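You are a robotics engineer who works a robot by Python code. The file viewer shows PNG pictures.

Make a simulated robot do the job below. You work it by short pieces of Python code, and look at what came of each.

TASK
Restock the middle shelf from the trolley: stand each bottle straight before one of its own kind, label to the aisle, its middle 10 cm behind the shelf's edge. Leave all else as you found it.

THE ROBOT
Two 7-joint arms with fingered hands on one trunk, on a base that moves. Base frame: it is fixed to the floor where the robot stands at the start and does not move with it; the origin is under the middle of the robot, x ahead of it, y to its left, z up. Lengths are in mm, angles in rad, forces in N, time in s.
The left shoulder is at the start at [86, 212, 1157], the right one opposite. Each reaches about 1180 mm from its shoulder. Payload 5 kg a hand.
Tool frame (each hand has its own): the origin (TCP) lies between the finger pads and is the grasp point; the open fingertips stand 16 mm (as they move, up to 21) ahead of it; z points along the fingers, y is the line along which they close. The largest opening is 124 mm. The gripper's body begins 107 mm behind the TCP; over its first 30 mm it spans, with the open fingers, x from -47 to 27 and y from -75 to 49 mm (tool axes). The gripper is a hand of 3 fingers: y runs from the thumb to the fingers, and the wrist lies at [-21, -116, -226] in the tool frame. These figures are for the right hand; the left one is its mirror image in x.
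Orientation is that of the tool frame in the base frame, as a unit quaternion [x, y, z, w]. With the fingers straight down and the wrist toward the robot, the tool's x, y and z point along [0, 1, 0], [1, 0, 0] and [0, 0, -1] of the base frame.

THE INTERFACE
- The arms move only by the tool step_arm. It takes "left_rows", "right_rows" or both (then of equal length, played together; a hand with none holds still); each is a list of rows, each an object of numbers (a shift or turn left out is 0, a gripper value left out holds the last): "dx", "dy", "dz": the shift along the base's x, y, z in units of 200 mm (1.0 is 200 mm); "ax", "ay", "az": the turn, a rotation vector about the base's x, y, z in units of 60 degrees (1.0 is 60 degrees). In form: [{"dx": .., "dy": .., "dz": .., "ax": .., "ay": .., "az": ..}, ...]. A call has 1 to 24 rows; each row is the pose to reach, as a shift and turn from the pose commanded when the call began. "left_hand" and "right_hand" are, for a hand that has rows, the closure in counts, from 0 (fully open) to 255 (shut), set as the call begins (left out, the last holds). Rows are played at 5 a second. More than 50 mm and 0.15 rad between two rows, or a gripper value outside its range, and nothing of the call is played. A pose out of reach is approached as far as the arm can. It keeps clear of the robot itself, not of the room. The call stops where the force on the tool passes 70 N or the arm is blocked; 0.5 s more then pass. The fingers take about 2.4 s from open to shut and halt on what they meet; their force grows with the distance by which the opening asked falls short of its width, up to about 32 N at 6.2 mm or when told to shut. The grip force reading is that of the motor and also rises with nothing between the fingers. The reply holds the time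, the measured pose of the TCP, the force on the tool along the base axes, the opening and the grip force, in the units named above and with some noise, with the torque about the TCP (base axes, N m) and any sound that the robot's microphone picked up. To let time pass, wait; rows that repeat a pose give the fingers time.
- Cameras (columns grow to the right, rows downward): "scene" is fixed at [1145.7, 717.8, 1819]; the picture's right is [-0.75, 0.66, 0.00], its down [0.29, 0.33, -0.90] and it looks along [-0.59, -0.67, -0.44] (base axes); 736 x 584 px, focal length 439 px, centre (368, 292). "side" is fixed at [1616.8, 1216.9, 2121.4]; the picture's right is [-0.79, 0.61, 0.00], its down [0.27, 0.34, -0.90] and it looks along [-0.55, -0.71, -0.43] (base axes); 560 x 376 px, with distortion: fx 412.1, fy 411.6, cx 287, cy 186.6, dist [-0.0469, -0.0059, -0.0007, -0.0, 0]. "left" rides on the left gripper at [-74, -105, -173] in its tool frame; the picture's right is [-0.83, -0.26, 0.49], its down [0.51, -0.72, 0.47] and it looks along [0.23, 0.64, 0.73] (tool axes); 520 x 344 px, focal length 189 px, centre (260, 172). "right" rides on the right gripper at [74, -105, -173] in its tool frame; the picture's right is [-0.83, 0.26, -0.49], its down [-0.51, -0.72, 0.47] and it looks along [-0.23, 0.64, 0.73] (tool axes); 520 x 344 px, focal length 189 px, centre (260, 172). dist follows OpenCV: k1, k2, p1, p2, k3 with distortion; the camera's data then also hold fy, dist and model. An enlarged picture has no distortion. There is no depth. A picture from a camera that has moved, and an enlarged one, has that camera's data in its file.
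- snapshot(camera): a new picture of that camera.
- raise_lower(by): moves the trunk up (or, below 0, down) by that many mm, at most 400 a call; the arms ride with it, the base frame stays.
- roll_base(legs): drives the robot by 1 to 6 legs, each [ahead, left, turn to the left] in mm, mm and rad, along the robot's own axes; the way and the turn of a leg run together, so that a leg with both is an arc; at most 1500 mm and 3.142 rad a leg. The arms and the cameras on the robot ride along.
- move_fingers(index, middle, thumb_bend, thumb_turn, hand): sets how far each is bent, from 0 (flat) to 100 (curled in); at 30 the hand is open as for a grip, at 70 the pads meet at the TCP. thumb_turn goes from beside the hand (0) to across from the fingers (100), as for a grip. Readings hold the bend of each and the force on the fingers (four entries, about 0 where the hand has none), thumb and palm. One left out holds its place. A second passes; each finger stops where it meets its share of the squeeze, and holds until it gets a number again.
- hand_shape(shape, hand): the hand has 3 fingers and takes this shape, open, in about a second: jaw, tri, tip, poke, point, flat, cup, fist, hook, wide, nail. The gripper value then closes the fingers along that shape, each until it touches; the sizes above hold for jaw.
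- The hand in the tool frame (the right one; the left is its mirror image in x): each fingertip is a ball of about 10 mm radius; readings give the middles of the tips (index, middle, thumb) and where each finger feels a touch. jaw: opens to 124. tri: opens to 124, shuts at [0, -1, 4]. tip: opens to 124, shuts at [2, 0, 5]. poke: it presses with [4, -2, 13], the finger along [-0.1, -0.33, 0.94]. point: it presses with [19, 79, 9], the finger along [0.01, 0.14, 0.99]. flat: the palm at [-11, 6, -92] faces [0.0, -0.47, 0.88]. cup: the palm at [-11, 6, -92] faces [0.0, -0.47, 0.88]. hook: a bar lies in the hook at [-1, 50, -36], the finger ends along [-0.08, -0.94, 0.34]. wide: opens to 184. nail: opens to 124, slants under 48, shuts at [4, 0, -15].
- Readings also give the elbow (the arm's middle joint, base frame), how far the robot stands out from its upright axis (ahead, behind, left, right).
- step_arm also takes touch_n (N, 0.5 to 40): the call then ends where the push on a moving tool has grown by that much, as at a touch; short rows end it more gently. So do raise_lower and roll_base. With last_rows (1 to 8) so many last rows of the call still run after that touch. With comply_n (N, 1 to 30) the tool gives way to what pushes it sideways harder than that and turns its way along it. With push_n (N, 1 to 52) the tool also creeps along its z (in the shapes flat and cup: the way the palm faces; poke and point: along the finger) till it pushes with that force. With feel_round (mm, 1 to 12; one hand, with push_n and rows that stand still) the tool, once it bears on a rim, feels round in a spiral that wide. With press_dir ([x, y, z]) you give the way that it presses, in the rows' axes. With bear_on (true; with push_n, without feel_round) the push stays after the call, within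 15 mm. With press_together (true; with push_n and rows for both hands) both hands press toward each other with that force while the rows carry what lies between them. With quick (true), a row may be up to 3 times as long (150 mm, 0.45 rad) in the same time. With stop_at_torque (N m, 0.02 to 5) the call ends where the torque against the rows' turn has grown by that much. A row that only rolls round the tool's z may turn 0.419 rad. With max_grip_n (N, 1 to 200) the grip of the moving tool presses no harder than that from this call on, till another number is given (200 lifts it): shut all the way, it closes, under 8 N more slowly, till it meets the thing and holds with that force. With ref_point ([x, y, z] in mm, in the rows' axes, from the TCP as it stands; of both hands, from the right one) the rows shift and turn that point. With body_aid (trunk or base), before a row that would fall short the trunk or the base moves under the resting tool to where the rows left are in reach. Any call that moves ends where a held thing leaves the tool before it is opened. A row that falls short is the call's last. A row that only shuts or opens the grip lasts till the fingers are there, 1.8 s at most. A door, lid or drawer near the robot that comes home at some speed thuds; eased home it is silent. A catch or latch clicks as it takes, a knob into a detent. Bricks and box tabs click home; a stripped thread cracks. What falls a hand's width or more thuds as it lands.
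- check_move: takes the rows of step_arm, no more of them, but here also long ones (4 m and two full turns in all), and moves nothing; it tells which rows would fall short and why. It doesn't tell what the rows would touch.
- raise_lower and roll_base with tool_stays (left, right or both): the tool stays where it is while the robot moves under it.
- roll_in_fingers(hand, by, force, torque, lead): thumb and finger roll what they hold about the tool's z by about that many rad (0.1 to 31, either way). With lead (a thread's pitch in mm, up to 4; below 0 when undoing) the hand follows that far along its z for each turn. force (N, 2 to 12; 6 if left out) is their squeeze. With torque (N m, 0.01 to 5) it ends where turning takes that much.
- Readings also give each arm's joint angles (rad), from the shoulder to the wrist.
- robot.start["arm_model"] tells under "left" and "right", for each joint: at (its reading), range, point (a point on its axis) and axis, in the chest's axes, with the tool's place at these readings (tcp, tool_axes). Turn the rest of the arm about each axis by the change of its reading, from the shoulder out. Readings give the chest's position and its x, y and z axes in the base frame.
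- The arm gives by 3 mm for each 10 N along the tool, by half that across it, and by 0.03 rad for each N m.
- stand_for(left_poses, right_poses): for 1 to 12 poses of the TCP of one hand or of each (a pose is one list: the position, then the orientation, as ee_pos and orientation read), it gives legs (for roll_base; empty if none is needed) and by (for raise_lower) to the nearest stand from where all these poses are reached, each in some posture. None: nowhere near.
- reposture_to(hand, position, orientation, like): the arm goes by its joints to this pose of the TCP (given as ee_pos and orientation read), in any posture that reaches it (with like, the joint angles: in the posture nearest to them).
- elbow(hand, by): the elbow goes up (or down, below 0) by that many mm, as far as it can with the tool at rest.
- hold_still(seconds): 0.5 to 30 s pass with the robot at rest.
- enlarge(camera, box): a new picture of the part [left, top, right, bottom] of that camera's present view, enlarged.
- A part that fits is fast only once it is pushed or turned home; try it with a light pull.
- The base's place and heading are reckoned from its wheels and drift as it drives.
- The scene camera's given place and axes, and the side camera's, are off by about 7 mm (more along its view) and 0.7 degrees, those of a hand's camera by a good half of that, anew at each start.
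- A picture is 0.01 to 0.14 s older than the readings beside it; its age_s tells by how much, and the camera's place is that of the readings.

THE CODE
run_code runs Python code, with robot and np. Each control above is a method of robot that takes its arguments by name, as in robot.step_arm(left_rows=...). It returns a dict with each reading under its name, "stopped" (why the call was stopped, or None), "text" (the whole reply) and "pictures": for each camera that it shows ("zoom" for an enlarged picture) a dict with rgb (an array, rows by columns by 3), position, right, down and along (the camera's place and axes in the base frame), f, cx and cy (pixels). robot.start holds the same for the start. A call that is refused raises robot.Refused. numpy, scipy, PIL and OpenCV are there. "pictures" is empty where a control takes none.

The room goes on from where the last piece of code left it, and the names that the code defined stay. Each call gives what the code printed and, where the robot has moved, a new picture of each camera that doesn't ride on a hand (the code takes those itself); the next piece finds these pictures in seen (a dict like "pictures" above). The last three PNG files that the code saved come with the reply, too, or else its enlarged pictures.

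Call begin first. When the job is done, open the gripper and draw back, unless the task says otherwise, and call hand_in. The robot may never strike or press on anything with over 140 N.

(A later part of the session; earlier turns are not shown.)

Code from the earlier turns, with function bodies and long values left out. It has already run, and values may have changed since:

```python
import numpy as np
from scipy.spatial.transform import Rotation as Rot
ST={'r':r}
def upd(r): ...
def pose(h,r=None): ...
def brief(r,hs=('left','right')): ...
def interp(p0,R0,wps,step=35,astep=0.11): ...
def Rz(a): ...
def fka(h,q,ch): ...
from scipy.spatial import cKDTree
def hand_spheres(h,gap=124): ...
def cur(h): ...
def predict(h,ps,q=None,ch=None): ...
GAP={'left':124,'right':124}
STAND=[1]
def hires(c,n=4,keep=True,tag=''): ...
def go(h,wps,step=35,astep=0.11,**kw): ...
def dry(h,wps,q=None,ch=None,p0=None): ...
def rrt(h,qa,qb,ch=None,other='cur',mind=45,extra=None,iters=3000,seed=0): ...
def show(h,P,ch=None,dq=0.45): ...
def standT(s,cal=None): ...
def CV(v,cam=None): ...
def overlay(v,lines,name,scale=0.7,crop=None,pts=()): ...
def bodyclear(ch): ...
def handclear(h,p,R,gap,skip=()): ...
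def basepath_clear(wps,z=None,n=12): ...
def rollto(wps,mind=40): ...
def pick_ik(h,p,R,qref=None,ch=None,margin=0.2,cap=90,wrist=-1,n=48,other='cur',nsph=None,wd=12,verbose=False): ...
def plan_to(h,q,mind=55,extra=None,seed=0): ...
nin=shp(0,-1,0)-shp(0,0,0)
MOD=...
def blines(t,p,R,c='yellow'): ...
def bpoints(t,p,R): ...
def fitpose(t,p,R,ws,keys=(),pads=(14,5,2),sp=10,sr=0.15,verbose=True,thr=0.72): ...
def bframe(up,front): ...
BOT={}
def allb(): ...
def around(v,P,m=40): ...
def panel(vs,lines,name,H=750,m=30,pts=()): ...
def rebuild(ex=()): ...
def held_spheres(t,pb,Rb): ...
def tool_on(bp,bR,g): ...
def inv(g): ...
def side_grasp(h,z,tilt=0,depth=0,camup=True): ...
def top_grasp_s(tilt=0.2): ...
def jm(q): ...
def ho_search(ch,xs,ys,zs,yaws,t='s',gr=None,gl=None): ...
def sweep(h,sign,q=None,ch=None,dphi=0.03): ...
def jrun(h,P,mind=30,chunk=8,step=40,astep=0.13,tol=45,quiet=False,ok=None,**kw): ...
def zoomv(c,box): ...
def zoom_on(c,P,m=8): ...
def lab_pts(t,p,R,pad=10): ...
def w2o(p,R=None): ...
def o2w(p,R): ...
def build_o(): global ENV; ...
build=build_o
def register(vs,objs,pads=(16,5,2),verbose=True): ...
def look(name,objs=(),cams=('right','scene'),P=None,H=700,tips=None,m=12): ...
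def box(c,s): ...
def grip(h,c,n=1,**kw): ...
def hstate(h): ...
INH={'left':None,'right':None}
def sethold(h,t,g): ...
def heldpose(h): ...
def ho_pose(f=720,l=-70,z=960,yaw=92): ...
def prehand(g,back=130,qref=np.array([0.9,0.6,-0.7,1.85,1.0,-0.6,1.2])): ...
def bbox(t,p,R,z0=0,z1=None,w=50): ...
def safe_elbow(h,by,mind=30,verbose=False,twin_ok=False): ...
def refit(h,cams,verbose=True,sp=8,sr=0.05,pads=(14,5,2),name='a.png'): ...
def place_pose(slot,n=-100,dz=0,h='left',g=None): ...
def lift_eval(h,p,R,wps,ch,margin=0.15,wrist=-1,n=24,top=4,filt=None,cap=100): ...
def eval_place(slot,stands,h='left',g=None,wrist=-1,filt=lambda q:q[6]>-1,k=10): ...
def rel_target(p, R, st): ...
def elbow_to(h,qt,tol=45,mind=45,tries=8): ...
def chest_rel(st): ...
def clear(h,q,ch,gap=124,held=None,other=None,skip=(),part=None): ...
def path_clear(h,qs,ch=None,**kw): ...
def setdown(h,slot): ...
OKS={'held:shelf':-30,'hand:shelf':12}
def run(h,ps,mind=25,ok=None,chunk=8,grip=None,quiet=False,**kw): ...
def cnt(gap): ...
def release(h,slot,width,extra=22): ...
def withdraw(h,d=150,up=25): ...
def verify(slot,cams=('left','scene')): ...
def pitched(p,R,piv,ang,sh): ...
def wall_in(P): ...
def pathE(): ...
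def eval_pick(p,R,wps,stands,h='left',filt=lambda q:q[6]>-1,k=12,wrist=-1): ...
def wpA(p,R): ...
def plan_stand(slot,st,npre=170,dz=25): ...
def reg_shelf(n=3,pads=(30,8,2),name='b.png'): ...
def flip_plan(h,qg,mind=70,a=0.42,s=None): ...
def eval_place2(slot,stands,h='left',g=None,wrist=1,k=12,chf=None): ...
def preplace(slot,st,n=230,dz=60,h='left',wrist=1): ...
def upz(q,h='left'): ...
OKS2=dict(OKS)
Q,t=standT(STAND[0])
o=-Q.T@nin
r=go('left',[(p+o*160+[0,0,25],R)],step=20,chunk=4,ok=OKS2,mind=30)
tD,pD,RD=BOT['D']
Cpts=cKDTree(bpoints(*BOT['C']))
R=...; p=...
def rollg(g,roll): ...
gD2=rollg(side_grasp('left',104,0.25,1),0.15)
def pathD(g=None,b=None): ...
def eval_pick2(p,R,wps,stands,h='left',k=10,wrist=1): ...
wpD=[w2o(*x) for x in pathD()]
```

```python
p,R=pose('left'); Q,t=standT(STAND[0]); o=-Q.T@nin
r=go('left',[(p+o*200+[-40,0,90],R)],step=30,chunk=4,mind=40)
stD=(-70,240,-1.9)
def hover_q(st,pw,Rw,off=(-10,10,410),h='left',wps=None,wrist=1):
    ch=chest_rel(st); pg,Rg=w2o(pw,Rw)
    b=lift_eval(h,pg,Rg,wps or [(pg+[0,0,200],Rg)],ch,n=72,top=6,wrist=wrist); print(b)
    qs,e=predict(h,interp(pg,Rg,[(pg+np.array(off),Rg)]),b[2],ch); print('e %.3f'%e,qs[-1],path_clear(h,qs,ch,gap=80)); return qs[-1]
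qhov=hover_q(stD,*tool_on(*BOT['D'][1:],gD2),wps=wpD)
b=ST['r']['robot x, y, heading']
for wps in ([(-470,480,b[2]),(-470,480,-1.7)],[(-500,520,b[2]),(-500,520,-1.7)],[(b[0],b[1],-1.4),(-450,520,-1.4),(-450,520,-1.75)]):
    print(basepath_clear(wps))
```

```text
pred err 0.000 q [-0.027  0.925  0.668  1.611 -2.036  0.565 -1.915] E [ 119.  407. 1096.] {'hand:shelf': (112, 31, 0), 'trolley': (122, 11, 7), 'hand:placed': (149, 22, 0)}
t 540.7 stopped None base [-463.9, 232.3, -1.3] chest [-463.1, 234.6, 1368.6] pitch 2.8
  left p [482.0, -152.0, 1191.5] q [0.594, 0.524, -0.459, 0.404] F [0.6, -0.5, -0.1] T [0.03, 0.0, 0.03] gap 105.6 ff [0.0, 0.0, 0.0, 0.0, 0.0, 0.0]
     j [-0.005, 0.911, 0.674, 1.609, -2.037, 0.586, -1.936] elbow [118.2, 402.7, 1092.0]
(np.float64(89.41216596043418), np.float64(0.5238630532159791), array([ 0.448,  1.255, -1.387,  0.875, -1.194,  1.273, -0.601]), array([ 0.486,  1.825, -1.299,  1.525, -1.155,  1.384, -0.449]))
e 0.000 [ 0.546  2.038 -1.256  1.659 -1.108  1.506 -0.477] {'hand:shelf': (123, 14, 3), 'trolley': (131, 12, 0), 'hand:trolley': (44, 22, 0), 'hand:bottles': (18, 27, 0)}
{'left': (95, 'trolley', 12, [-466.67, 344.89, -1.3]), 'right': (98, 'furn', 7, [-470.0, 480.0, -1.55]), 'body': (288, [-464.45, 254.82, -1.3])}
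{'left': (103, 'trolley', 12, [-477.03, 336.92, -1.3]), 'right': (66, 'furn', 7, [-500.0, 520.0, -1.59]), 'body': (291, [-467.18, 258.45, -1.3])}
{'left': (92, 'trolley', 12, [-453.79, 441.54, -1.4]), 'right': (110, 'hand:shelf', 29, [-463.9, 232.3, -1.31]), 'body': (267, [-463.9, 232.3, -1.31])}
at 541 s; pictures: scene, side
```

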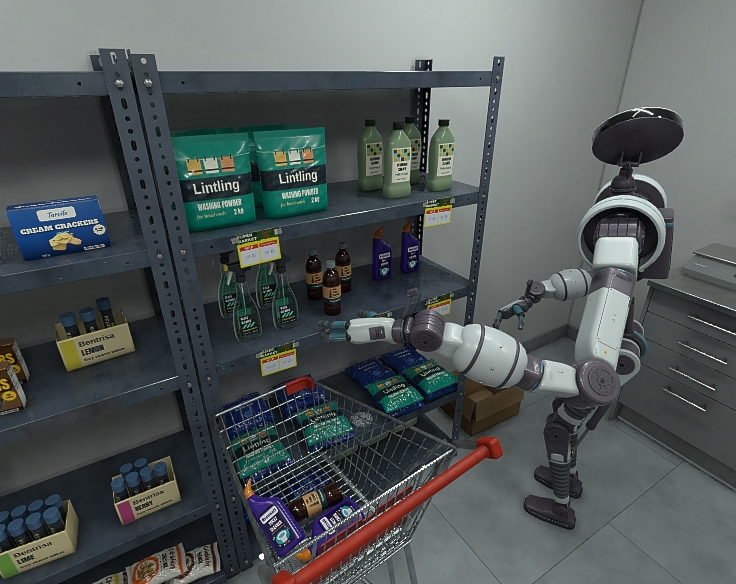

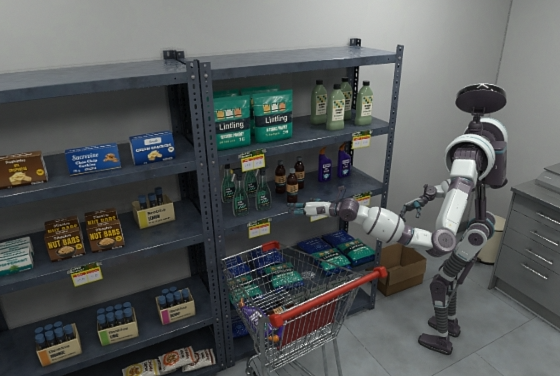

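```python
r=rollto([(-455,510,b[2]),(-455,510,-1.7)]); build()
r=grip('left',cnt(71),n=3); hstate('left')
pw,Rw=tool_on(*BOT['D'][1:],gD2)
qhov=pick_ik('left',*w2o(pw+np.array([-10,10,400]),Rw),qref=np.array([0.8,1.7,-1.3,1.65,-1.3,1.6,-0.3]),ch=chest_rel(stD),wrist=1,nsph=14,other=None,wd=200,n=120,verbose=True)
P=plan_to('left',qhov,mind=80); show('left',P,dq=0.4)
```

```text
{'left': (90, 'trolley', 12, [-459.85, 358.53, -1.3]), 'right': (110, 'furn', 7, [-455.0, 510.0, -1.55]), 'body': (291, [-463.09, 257.55, -1.3])}
stand 20 [-457.7, 512.2, -1.7]
left gap 70.0 grasp 0.1 ff [0.0, 0.1, 0.1, 0.0, 0.0, 0.0] tips [[-9.3, 45.1, 4.9], [16.1, 45.0, 5.3], [0.0, -46.2, 3.7]] touch None F [0.1, 0.1, -0.7] T [0.01, -0.01, 0.01] stopped None
ik [ 2.523  0.779  2.107  1.643 -0.192  1.014 -1.113] clear 115 E [ 386. -187. 1575.]
[ 0.341  0.889  0.861  1.617 -1.781  0.655 -1.83 ] E [ 126.  353. 1093.] W [ 317.   81. 1387.] p [ 301. -154. 1484.] 187
[ 0.685  0.868  1.05   1.625 -1.524  0.724 -1.725] E [ 112.  268. 1125.] W [ 360.  180. 1481.] p [ 352.   33. 1689.] 231
[ 1.029  0.846  1.239  1.633 -1.268  0.794 -1.619] E [  98.  196. 1182.] W [ 397.  294. 1494.] p [ 402.  286. 1748.] 253
[ 1.373  0.824  1.428  1.642 -1.011  0.863 -1.514] E [  86.  145. 1260.] W [ 420.  376. 1437.] p [ 437.  512. 1651.] 256
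[ 1.717  0.803  1.618  1.65  -0.755  0.932 -1.408] E [  76.  119. 1353.] W [ 423.  394. 1344.] p [ 441.  628. 1442.] 226
[ 2.06   0.781  1.807  1.658 -0.498  1.001 -1.303] E [  69.  123. 1454.] W [ 404.  341. 1262.] p [ 406.  590. 1210.] 136
[ 2.404  0.759  1.996  1.666 -0.242  1.071 -1.197] E [  65.  160. 1551.] W [ 366.  235. 1235.] p [ 331.  412. 1056.] 69
[ 2.421  0.762  2.011  1.663 -0.235  1.063 -1.186] E [  66.  163. 1555.] W [ 364.  228. 1233.] p [ 329.  399. 1048.] 67
[ 2.523  0.779  2.107  1.643 -0.192  1.014 -1.113] E [  74.  184. 1575.] W [ 349.  181. 1228.] p [ 316.  309. 1011.] 64
at 547 s; pictures: scene, side
```

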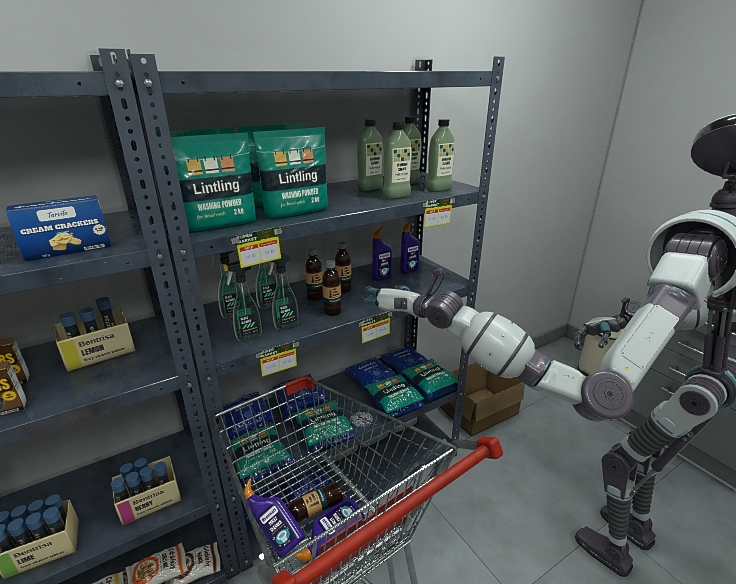

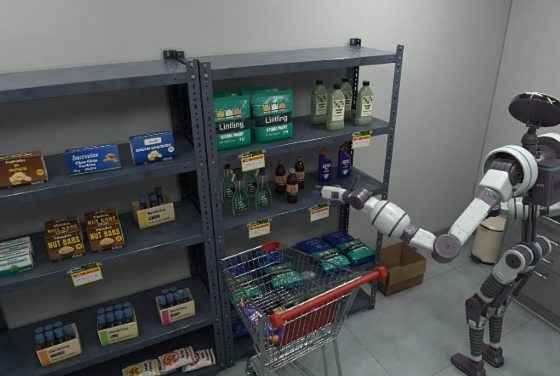

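```python
qhov=hover_q(stD,pw,Rw,off=(-10,10,385),wps=[w2o(*x) for x in pathD()])
def plan_to2(h,q,mind=55,extra=None,seed=0):
    a=cur(h); lim=min(0.45,abs(a[5])-0.02,abs(q[5])-0.02); l2=max(1.4,a[1]+.02,q[1]+.02)
    lo=np.minimum(a,q)-0.45; hi=np.maximum(a,q)+0.45
    ex=lambda x: x[5]*np.sign(a[5])>lim and x[1]<l2 and np.all(x>lo) and np.all(x<hi) and (extra is None or extra(x))
    return rrt(h,a,q,mind=mind,extra=ex,seed=seed)
show('left',[cur('left'),qhov],dq=0.25)
```

```text
(np.float64(90.17330935405366), np.float64(0.505974754051596), array([ 0.459,  1.247, -1.398,  0.858, -1.19 ,  1.278, -0.609]), array([ 0.503,  1.817, -1.307,  1.515, -1.161,  1.395, -0.449]))
e 0.000 [ 0.556  1.992 -1.277  1.633 -1.127  1.49  -0.466] {'hand:shelf': (123, 14, 3), 'trolley': (129, 12, 0), 'hand:trolley': (42, 22, 0), 'hand:bottles': (16, 27, 0)}
[ 0.067  1.046  0.428  1.612 -1.923  0.699 -1.752] E [ 167.  409. 1137.] W [ 220.  -19. 1240.] p [ 159. -252. 1160.] 134
[ 0.137  1.181  0.185  1.615 -1.81   0.812 -1.568] E [ 188.  385. 1189.] W [ 177.  -55. 1239.] p [  89. -255. 1109.] 80
[ 0.206  1.317 -0.059  1.618 -1.696  0.925 -1.385] E [ 203.  372. 1245.] W [ 154.  -68. 1227.] p [  61. -223. 1048.] 73
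[ 0.276  1.452 -0.302  1.621 -1.582  1.038 -1.201] E [ 214.  369. 1302.] W [ 156.  -61. 1210.] p [  77. -163.  991.] 148
[ 0.346  1.587 -0.546  1.624 -1.468  1.151 -1.017] E [ 220.  376. 1360.] W [ 183.  -33. 1196.] p [127. -76. 951.] 227
[ 0.416  1.722 -0.789  1.627 -1.355  1.264 -0.833] E [ 221.  395. 1418.] W [ 230.   15. 1189.] p [196.  34. 938.] 167
[ 0.486  1.857 -1.033  1.63  -1.241  1.377 -0.65 ] E [ 215.  423. 1472.] W [ 289.   86. 1195.] p [266. 165. 954.] 102
[ 0.556  1.992 -1.277  1.633 -1.127  1.49  -0.466] E [ 203.  462. 1523.] W [ 349.  181. 1213.] p [316. 309. 996.] 58
at 547 s; pictures: none, as the robot has not moved
```

```python
q0=cur('left'); qm=q0+(qhov-q0)*0.72
r=jrun('left',[q0,qm],mind=45,chunk=6)
b=ST['r']['robot x, y, heading']
r=rollto([(b[0],b[1],-1.9)]); build()
show('left',[cur('left'),qhov],dq=0.25)
r=jrun('left',[cur('left'),qhov],mind=45,chunk=6)
b=ST['r']['robot x, y, heading']
for wps in ([(-70,240,b[2])],[(-300,300,b[2]),(-70,240,b[2])]): print(basepath_clear(wps,n=20))
```

```text
6/17 elbow 62->4 (True) dq 0.01
  12/17 elbow 61->11 (True) dq 0.20
  17/17 elbow 44->44 (None) dq 0.42
t 553.8 stopped None base [-457.7, 512.2, -1.7] chest [-456.9, 520.7, 1373.7] pitch -1.2
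  left p [180.2, 5.0, 937.3] q [0.403, 0.864, -0.217, -0.21] F [-0.1, -0.5, 0.2] T [0.04, -0.01, 0.02] gap 70.3 ff [0.1, 0.1, 0.0, 0.0, 0.0, 0.0]
     j [-0.019, 1.768, -0.447, 1.616, -1.274, 1.124, -0.902] elbow [213.4, 370.3, 1443.4]
{'left': (149, 'hand:shelf', 20, [-457.7, 512.2, -1.9]), 'right': (114, 'furn', 7, [-457.7, 512.2, -1.72]), 'body': (494, [-457.7, 512.2, -1.9])}
stand 21 [-459.2, 514.5, -1.901]
[ 0.122  1.822 -0.649  1.619 -1.241  1.221 -0.793] E [ 173.  251. 1467.] W [ 138.  -99. 1198.] p [120. -58. 948.] 186
[ 0.266  1.879 -0.858  1.624 -1.203  1.311 -0.684] E [ 175.  273. 1491.] W [ 179.  -68. 1208.] p [173.   3. 964.] 210
[ 0.411  1.936 -1.067  1.628 -1.165  1.4   -0.575] E [ 179.  303. 1512.] W [ 223.  -26. 1217.] p [222.  74. 983.] 178
[ 0.556  1.992 -1.277  1.633 -1.127  1.49  -0.466] E [ 184.  339. 1526.] W [ 268.   28. 1222.] p [ 260.  156. 1002.] 138
  5/9 elbow 66->3 (True) dq 0.02
  9/9 elbow 54->54 (False) dq 0.26
t 559.4 stopped None base [-459.3, 514.4, -1.903] chest [-455.2, 519.1, 1375.6] pitch -2.9
  left p [259.2, 154.6, 1001.4] q [0.115, 0.984, 0.029, -0.13] F [-0.6, -0.1, 0.5] T [0.05, -0.02, -0.01] gap 70.3 ff [0.1, 0.1, 0.0, 0.1, 0.0, 0.0]
     j [0.293, 2.033, -1.166, 1.63, -1.002, 1.372, -0.531] elbow [159.4, 300.9, 1557.2]
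{'left': (45, 'hand:trolley', 27, [-295.38, 398.86, -1.9]), 'right': (122, 'hand:shelf', 30, [-70.0, 240.0, -1.9]), 'body': (273, [-70.0, 240.0, -1.9])}
{'left': (68, 'hand:trolley', 27, [-325.15, 333.85, -1.9]), 'right': (122, 'hand:shelf', 30, [-70.0, 240.0, -1.9]), 'body': (273, [-70.0, 240.0, -1.9])}
at 559 s; pictures: scene, side
```

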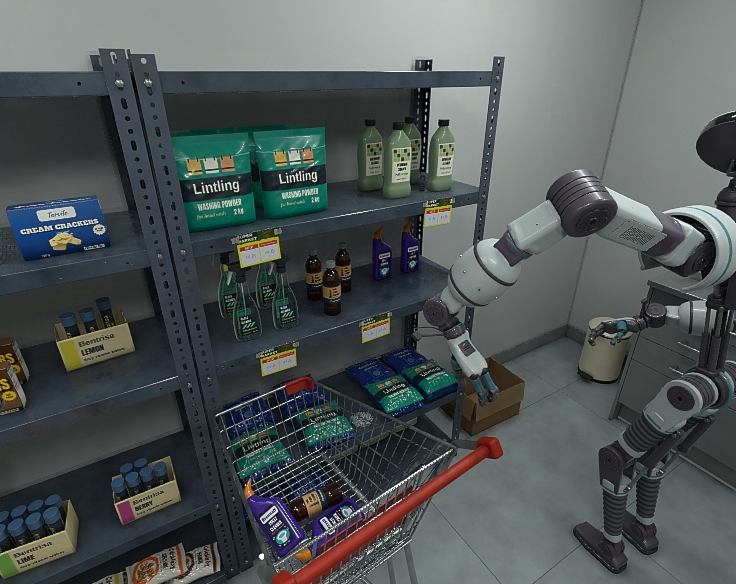

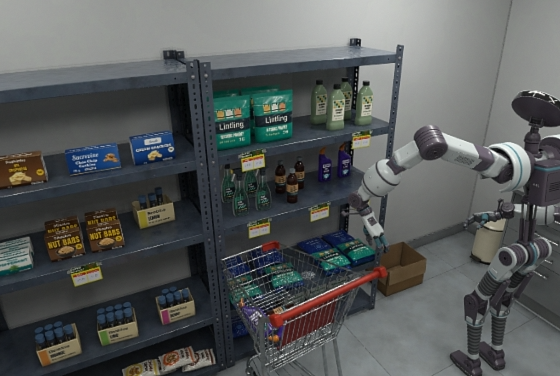

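```python
r=rollto([(-330,280,b[2]),(-70,240,b[2])]); build(); brief(r,('left',))
v=hires('left',3,keep=False); register([v],list(BOT.values()),pads=(30,8,2))
overlay(CV(v),[l for o in list(BOT.values()) for l in blines(*o)],'b.png',1.0)
pg,Rg=w2o(*tool_on(*BOT['D'][1:],gD2)); pre=(pg+np.array([0,-5,110]),Rg)
q1=dry('left',[pre]); q2=dry('left',[pre,(pg,Rg)]+[w2o(*x) for x in pathD()])
```

```text
{'left': (75, 'hand:trolley', 27, [-306.36, 276.36, -1.9]), 'right': (121, 'hand:shelf', 30, [-93.64, 243.64, -1.9]), 'body': (273, [-70.0, 240.0, -1.9])}
stand 22 [-63.9, 239.8, -1.907]
t 565.7 stopped None base [-63.9, 239.8, -1.907] chest [-64.3, 246.7, 1373.5] pitch -3.0
  left p [647.7, -124.3, 1000.6] q [0.117, 0.984, 0.029, -0.13] F [0.1, 0.3, -0.5] T [0.01, 0.01, -0.01] gap 70.3 ff [0.0, 0.0, 0.0, 0.0, 0.1, 0.0]
     j [0.293, 2.035, -1.164, 1.632, -1.004, 1.374, -0.531] elbow [548.2, 19.3, 1553.4]
stand 22 [-5.249 -1.778 36.247] dz 0.4 shift at objects [-3.1  6.9  0. ] [(275, 0.39), (140, 0.47), (278, 0.26)]
err 0.000 q [ 0.233  1.475 -1.109  1.167 -1.251  1.333 -0.506] E [ 568.  -19. 1293.] {'hand:shelf': (116, 14, 7), 'hand:trolley': (56, 20, 8), 'hand:bottles': (77, 27, 8)}
err 0.001 q [ 0.173  1.838 -1.099  1.511 -1.08   1.315 -0.491] E [ 567.  -12. 1466.] {'hand:shelf': (116, 14, 7), 'trolley': (91, 13, 16), 'hand:trolley': (10, 20, 16), 'bottles': (130, 13, 16), 'hand:bottles': (-4, 27, 18)}
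at 566 s; pictures: scene, side, b.png
```

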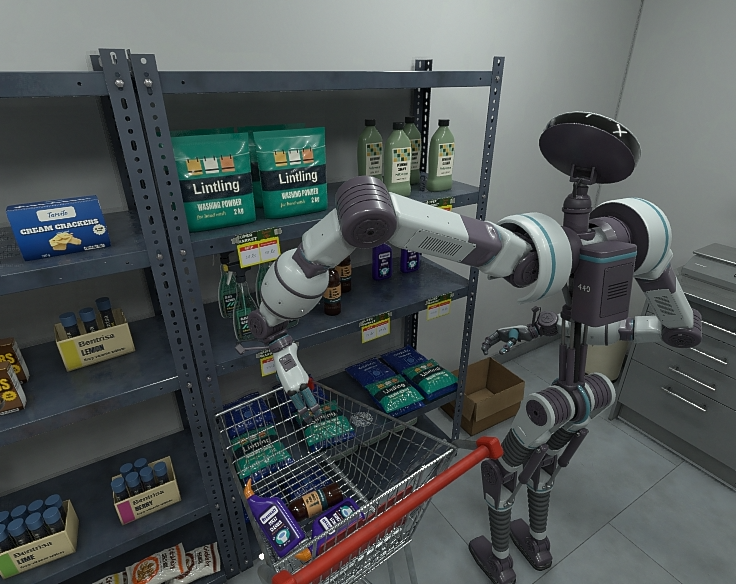

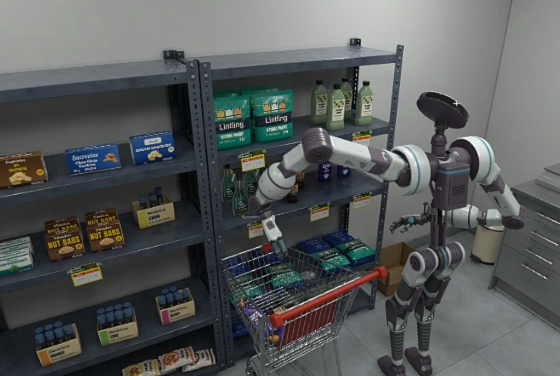

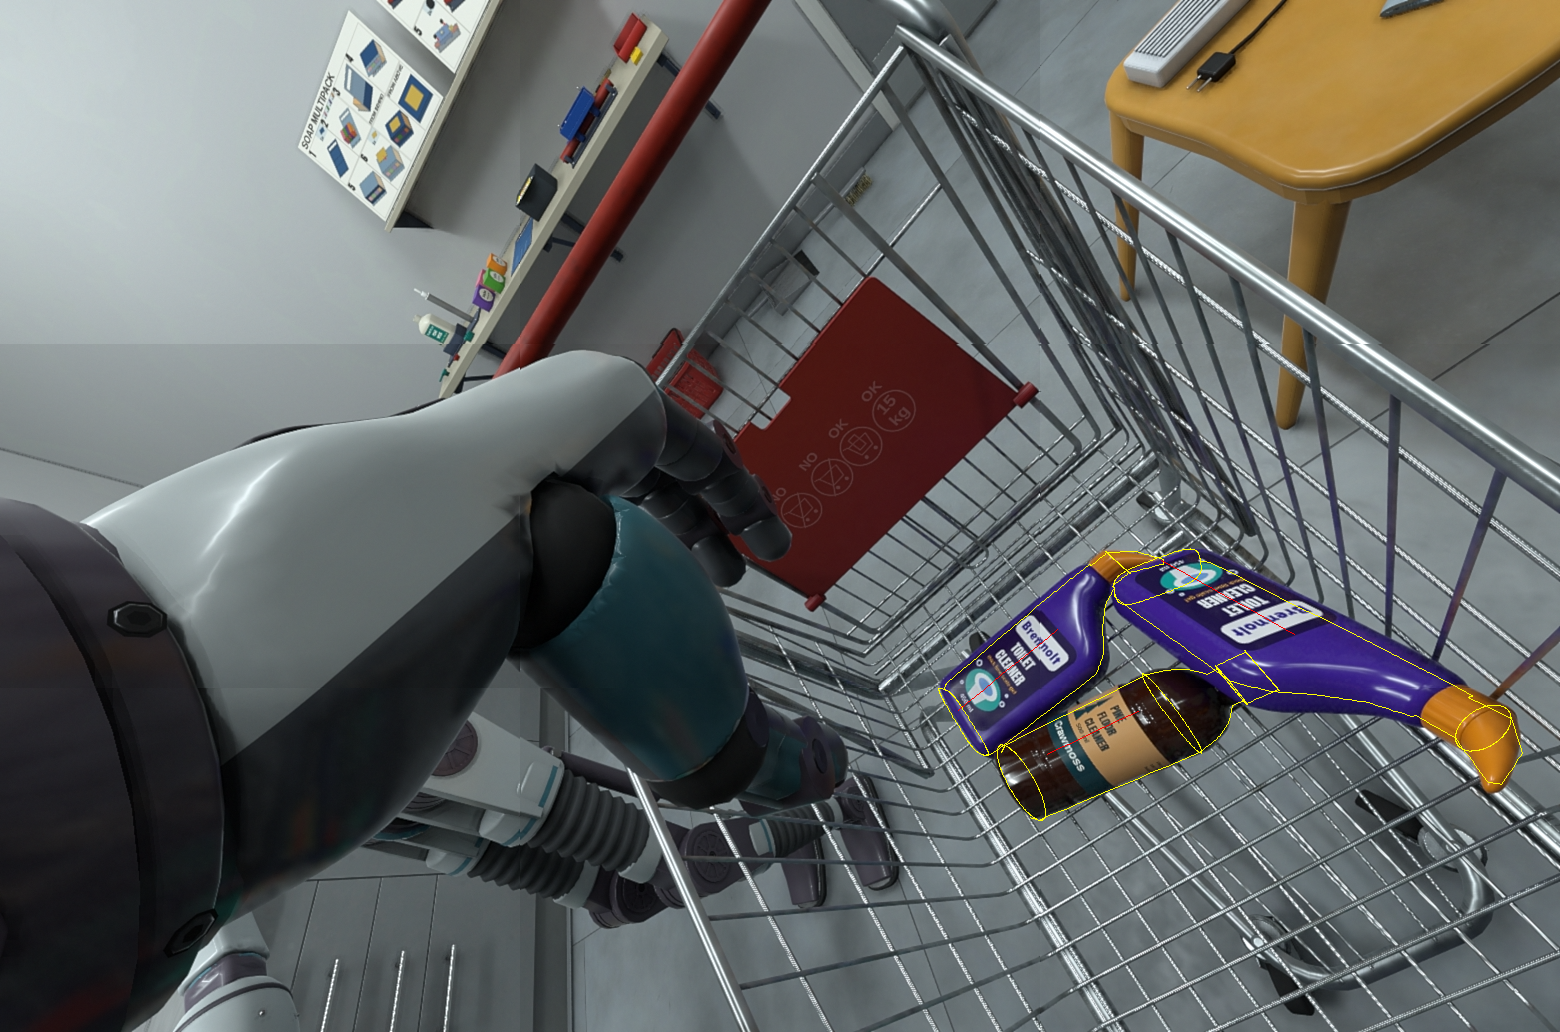

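```python
pre=(pg+np.array([0,-3,70]),Rg)
r=go('left',[pre],step=30,chunk=5,mind=25)
v=hires('left',3,keep=False); register([v],list(BOT.values()),pads=(8,2))
for k in 'DC':
    ws=[zoom_on(c,lab_pts(*BOT[k],pad=15),3) for c in ('left','scene')]
    pf,Rf=fitpose(*BOT[k],ws,sp=5,sr=0.04)
    print(k,(pf+Rf[:,2]*100-BOT[k][1]-BOT[k][2][:,2]*100).round(1),np.degrees(Rot.from_matrix(Rf@BOT[k][2].T).as_rotvec()))
ws=look('a.png',list(BOT.values()),cams=('left','scene'),P=bbox(*BOT['D'],w=90),H=700,m=3,tips=('left',))
```

```text
pred err 0.000 q [ 0.247  1.388 -1.114  1.068 -1.282  1.331 -0.529] E [ 558.  -21. 1253.] {'hand:shelf': (119, 14, 8), 'trolley': (143, 13, 10), 'hand:trolley': (52, 20, 10), 'hand:bottles': (54, 27, 10)}
t 569.4 stopped None base [-63.9, 239.8, -1.907] chest [-63.2, 245.4, 1373.8] pitch -3.0
  left p [660.0, -132.0, 681.4] q [0.125, 0.983, 0.043, -0.128] F [-0.6, 0.9, 0.0] T [-0.03, -0.04, 0.02] gap 70.3 ff [0.0, 0.1, 0.0, 0.1, 0.0, 0.0]
     j [0.229, 1.384, -1.091, 1.065, -1.285, 1.337, -0.531] elbow [560.9, -23.9, 1252.7]
stand 22 [-6.463 -2.491 37.562] dz 0.1 shift at objects [-0.9  0.2  0. ] [(14, 0.39)]
b base [565.4 -80.9 613.5] up [ 0.974 -0.226 -0.022] front [0.045 0.098 0.994] n [(66, 0.17), (45, 0.27)] keys []
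D [-0.1 -0.1 -0.9] [-0.306  0.633 -0.293]
p base [553.9  -4.8 594.9] up [ 0.998 -0.063 -0.001] front [0.007 0.096 0.995] n [(126, 0.16), (197, 0.14)] keys []
C [-0.7 -0.4 -1.4] [-0.787 -0.132  0.   ]
at 569 s; pictures: scene, side, a.png
```

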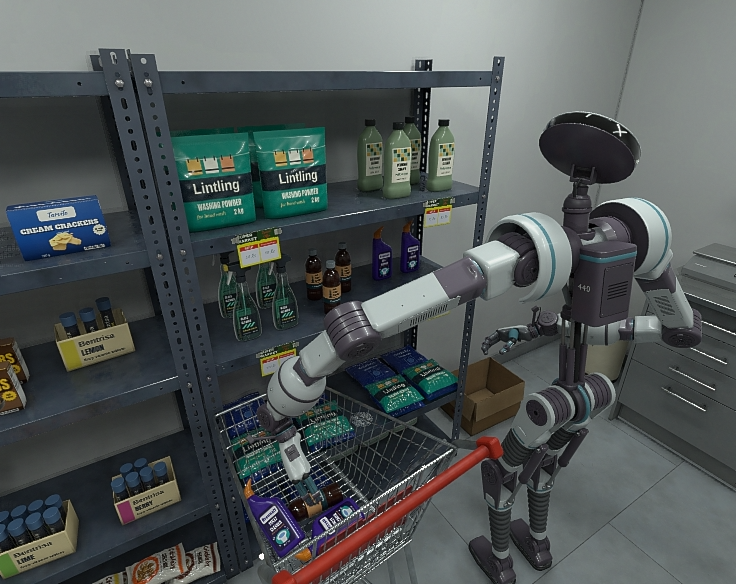

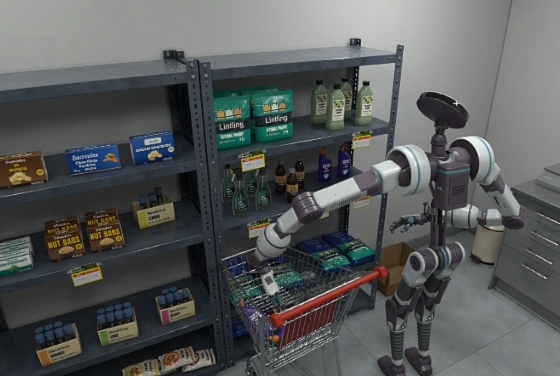

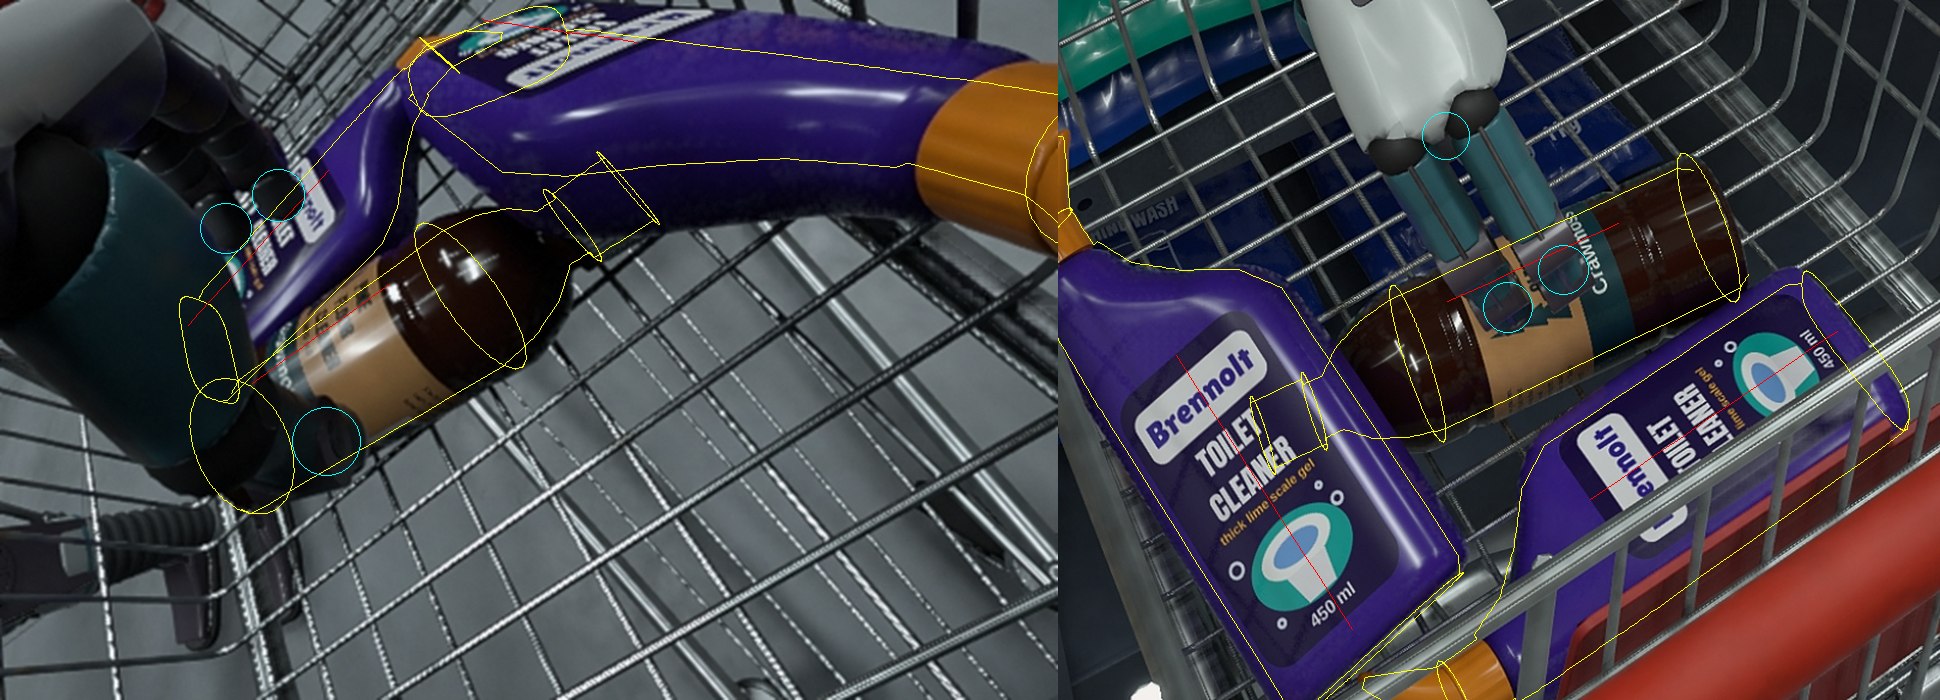

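```python
pg,Rg=w2o(*tool_on(*BOT['D'][1:],gD2)); pg=pg+[0,0,-0.7]
okD={'hand:trolley':3,'hand:bottles':-8}
r=go('left',[(pg-Rg[:,2]*45,Rg)],step=10,ok=okD,quiet=True,touch_n=3)
print((Rg.T@(pose('left')[0]-pg)).round(1))
r=go('left',[(pg,Rg)],step=3,ok=okD,touch_n=2.5,chunk=16)
print((Rg.T@(pose('left')[0]-pg)).round(1)); hstate('left')
ws=look('a.png',list(BOT.values()),cams=('left','scene'),P=bbox(*BOT['D'],w=90),H=700,m=3,tips=('left',))
```

```text
[  1.6   0.1 -46.9]
pred err 0.000 q [ 0.271  1.214 -1.098  0.842 -1.349  1.339 -0.599] E [ 529.  -24. 1176.] {'hand:shelf': (143, 14, 0), 'trolley': (106, 11, 15), 'hand:trolley': (11, 22, 15), 'hand:bottles': (-3, 31, 15)}
TOUCH at [660.8, -129.8, 613.8] F [0.4, -0.7, 0.1] stopped in row 16 (l of 16 rows left 0
[-0.1 -0.2 -3.6]
left gap 70.3 grasp 0.1 ff [0.0, 0.1, 0.1, 0.0, 0.0, 0.0] tips [[-9.3, 45.1, 4.9], [16.1, 45.0, 5.3], [0.0, -46.2, 3.7]] touch None F [0.4, -0.7, 0.1] T [-0.01, 0.0, 0.0] stopped stopped in row 16 (left hand): the force on the tool changed by as much as was asked; the commanded pose now lies on the row's line, as far along as the tool got
at 575 s; pictures: scene, side, a.png
```

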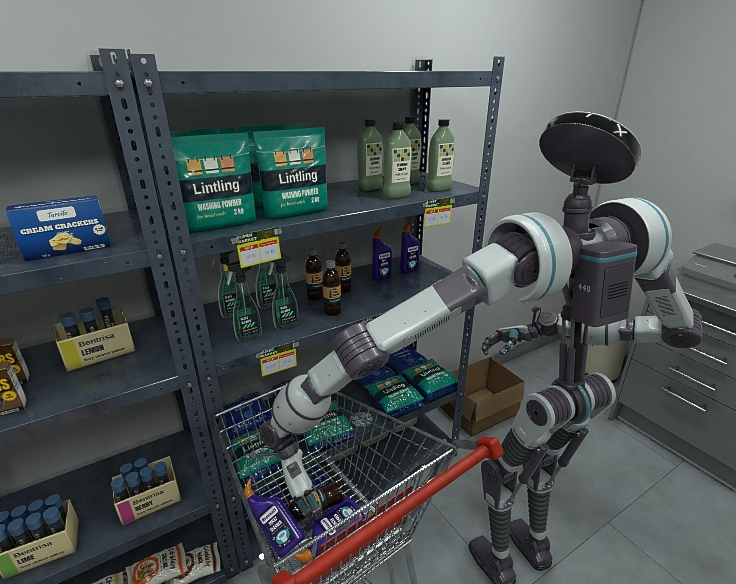

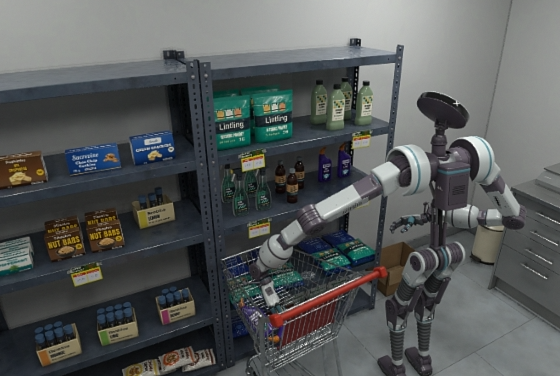

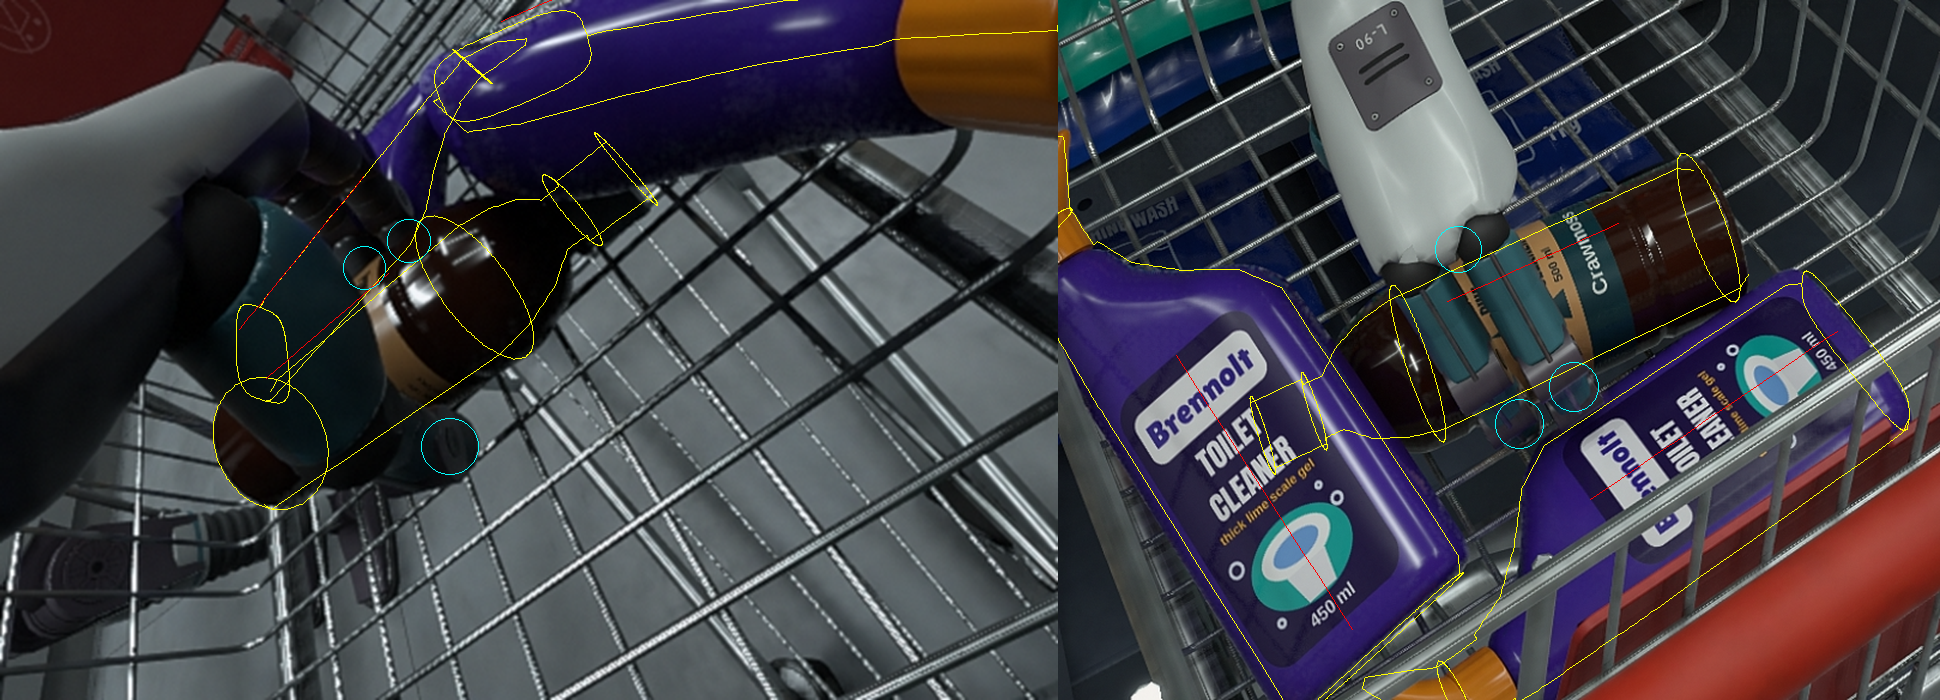

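```python
r=grip('left',cnt(66),n=3,max_grip_n=8); hstate('left')
r=go('left',[(pg-Rg[:,2]*0.5,Rg)],step=1,ok=okD,touch_n=3,quiet=True)
print((Rg.T@(pose('left')[0]-pg)).round(1)); hstate('left')
r=grip('left',255,n=3,max_grip_n=8); hstate('left')
r=grip('left',255,n=3,max_grip_n=32); hstate('left')
r=grip('left',255,n=3); hstate('left')
t,p,R=BOT['D']; sethold('left','b',tool_on(*inv(o2w(*pose('left'))),(p+[0,0,-0.7],R)))
hp=heldpose('left')
ws=look('a.png',list(BOT.values()),cams=('left','scene'),P=bbox(*BOT['D'],w=90),H=700,m=3,tips=('left',))
```

```text
left gap 66.5 grasp 0.0 ff [0.0, 0.0, 0.0, 0.0, 0.1, 0.1] tips [[-9.1, 43.4, 4.8], [14.9, 43.9, 4.8], [-0.3, -43.3, 4.1]] touch None F [0.0, -0.9, 0.4] T [0.02, 0.02, 0.0] stopped None
[-2.  -1.2  0.1]
left gap 65.9 grasp 0.1 ff [0.0, 1.8, 0.0, 0.1, 0.1, 0.1] tips [[-9.1, 43.4, 4.8], [16.2, 41.9, 4.6], [-0.3, -43.3, 4.1]] touch [None, [15.1, 54.4, 3.4], None] F [0.2, -1.5, 1.3] T [0.08, -0.05, -0.01] stopped None
left gap 58.6 grasp 8.6 ff [5.2, 3.8, 0.1, 0.0, 6.1, 0.0] tips [[-9.4, 39.2, 5.0], [15.9, 39.2, 4.8], [0.0, -38.9, 3.4]] touch [[-9.5, 32.5, 4.7], [14.9, 33.1, 4.6], [0.1, -30.7, 2.9]] F [0.8, 3.1, -0.1] T [0.03, 0.03, 0.02] stopped None
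left gap 54.1 grasp 32.3 ff [19.9, 11.5, 0.0, 0.1, 29.8, 0.1] tips [[-9.2, 37.9, 4.7], [16.5, 37.7, 5.1], [0.0, -38.3, 4.0]] touch [[-7.8, 32.0, 4.8], [14.3, 31.7, 5.2], [0.3, -31.9, 3.0]] F [-0.8, 1.7, 0.8] T [0.02, 0.05, 0.06] stopped None
left gap 53.4 grasp 31.9 ff [20.0, 11.7, 0.1, 0.1, 30.2, 0.1] tips [[-9.2, 37.9, 4.7], [16.5, 37.7, 5.1], [0.0, -38.3, 4.0]] touch [[-9.2, 31.8, 4.0], [15.0, 31.3, 5.5], [-0.5, -31.3, 2.4]] F [-0.3, 1.6, -0.1] T [-0.02, 0.04, 0.03] stopped None
at 581 s; pictures: scene, side, a.png
```

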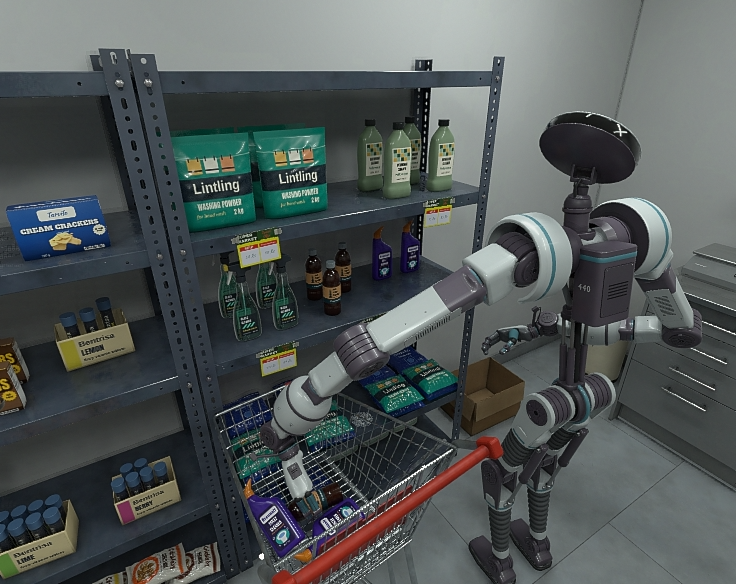

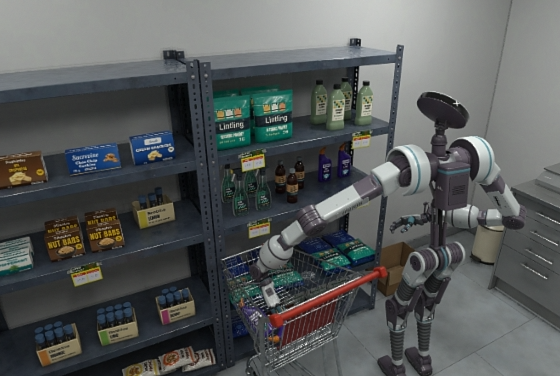

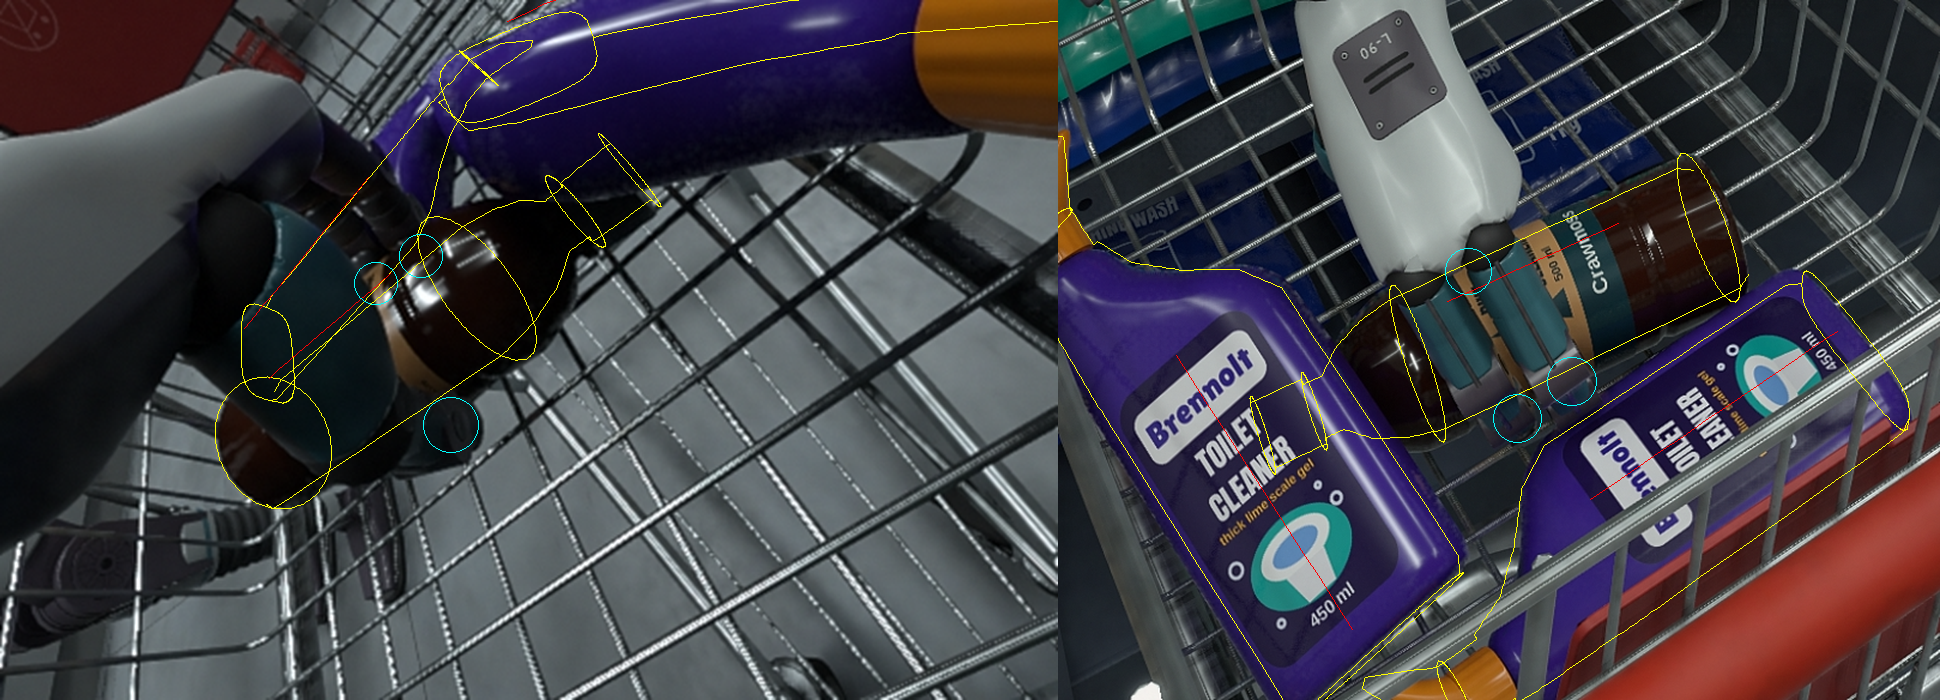

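```python
gDh=inv(INH['left'][1:]); t,p,R=heldpose('left')
EXD=[(0,(0,-2,2)),(-0.23,(0,-4,2)),(-0.23,(-25,-5,2)),(-0.23,(-60,-6,3)),(-0.23,(-64,-12,40)),(-0.15,(-50,-12,130)),(0.0,(-10,-10,280))]
wpD=[w2o(*tool_on(*pitched(p,R,np.array([0,31,145.]),a,np.array(s,float)),gDh)) for a,s in EXD]
okD={'hand:trolley':3,'hand:bottles':-8,'held:trolley':-30,'held:bottles':-40}
dry('left',wpD)
r=go('left',wpD[:2],step=3,astep=0.025,ok=okD,touch_n=12,chunk=12); hstate('left')
hp=heldpose('left')
ws=look('a.png',[hp,BOT['F'],BOT['C']],cams=('left','scene'),P=bbox(*BOT['D'],w=130),H=700,m=3,tips=('left',))
```

```text
err 0.001 q [ 0.19   1.817 -1.084  1.488 -1.098  1.345 -0.479] E [ 570.  -13. 1457.] {'shelf': (137, 13, 9), 'hand:shelf': (99, 14, 11), 'trolley': (89, 13, 3), 'hand:trolley': (8, 20, 3), 'held:trolley': (-2, 38, 4), 'bottles': (127, 13, 3), 'hand:bottles': (5, 20, 3), 'held:bottles': (2, 39, 0)}
pred err 0.001 q [ 0.377  1.069 -1.078  0.456 -1.323  1.563 -0.993] E [ 487.  -45. 1122.] {'hand:shelf': (121, 14, 10), 'trolley': (89, 13, 10), 'hand:trolley': (8, 20, 10), 'held:trolley': (-2, 38, 10), 'bottles': (127, 13, 10), 'hand:bottles': (4, 20, 10), 'held:bottles': (2, 39, 0)}
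t 583.9 stopped None base [-63.9, 239.8, -1.905] chest [-63.4, 245.7, 1373.8] pitch -3.0
  left p [665.7, -134.6, 619.0] q [0.136, 0.96, 0.057, -0.238] F [-1.0, 1.4, -3.9] T [0.04, -0.04, -0.04] gap 52.0 ff [20.4, 11.1, 0.0, 0.0, 31.2, 0.0]
     j [0.384, 1.059, -1.079, 0.438, -1.328, 1.567, -1.005] elbow [481.3, -48.8, 1118.6]
  >> left_touch: [[-8.5, 31.3, 4.6], [14.9, 31.0, 6.1], [-2.6, -31.0, 3.5]]
left gap 52.0 grasp 31.5 ff [20.4, 11.1, 0.0, 0.0, 31.2, 0.0] tips [[-9.2, 37.9, 4.7], [16.5, 37.7, 5.1], [-3.0, -37.4, 3.6]] touch [[-8.5, 31.3, 4.6], [14.9, 31.0, 6.1], [-2.6, -31.0, 3.5]] F [-1.0, 1.4, -3.9] T [0.04, -0.04, -0.04] stopped None
at 584 s; pictures: scene, side, a.png
```

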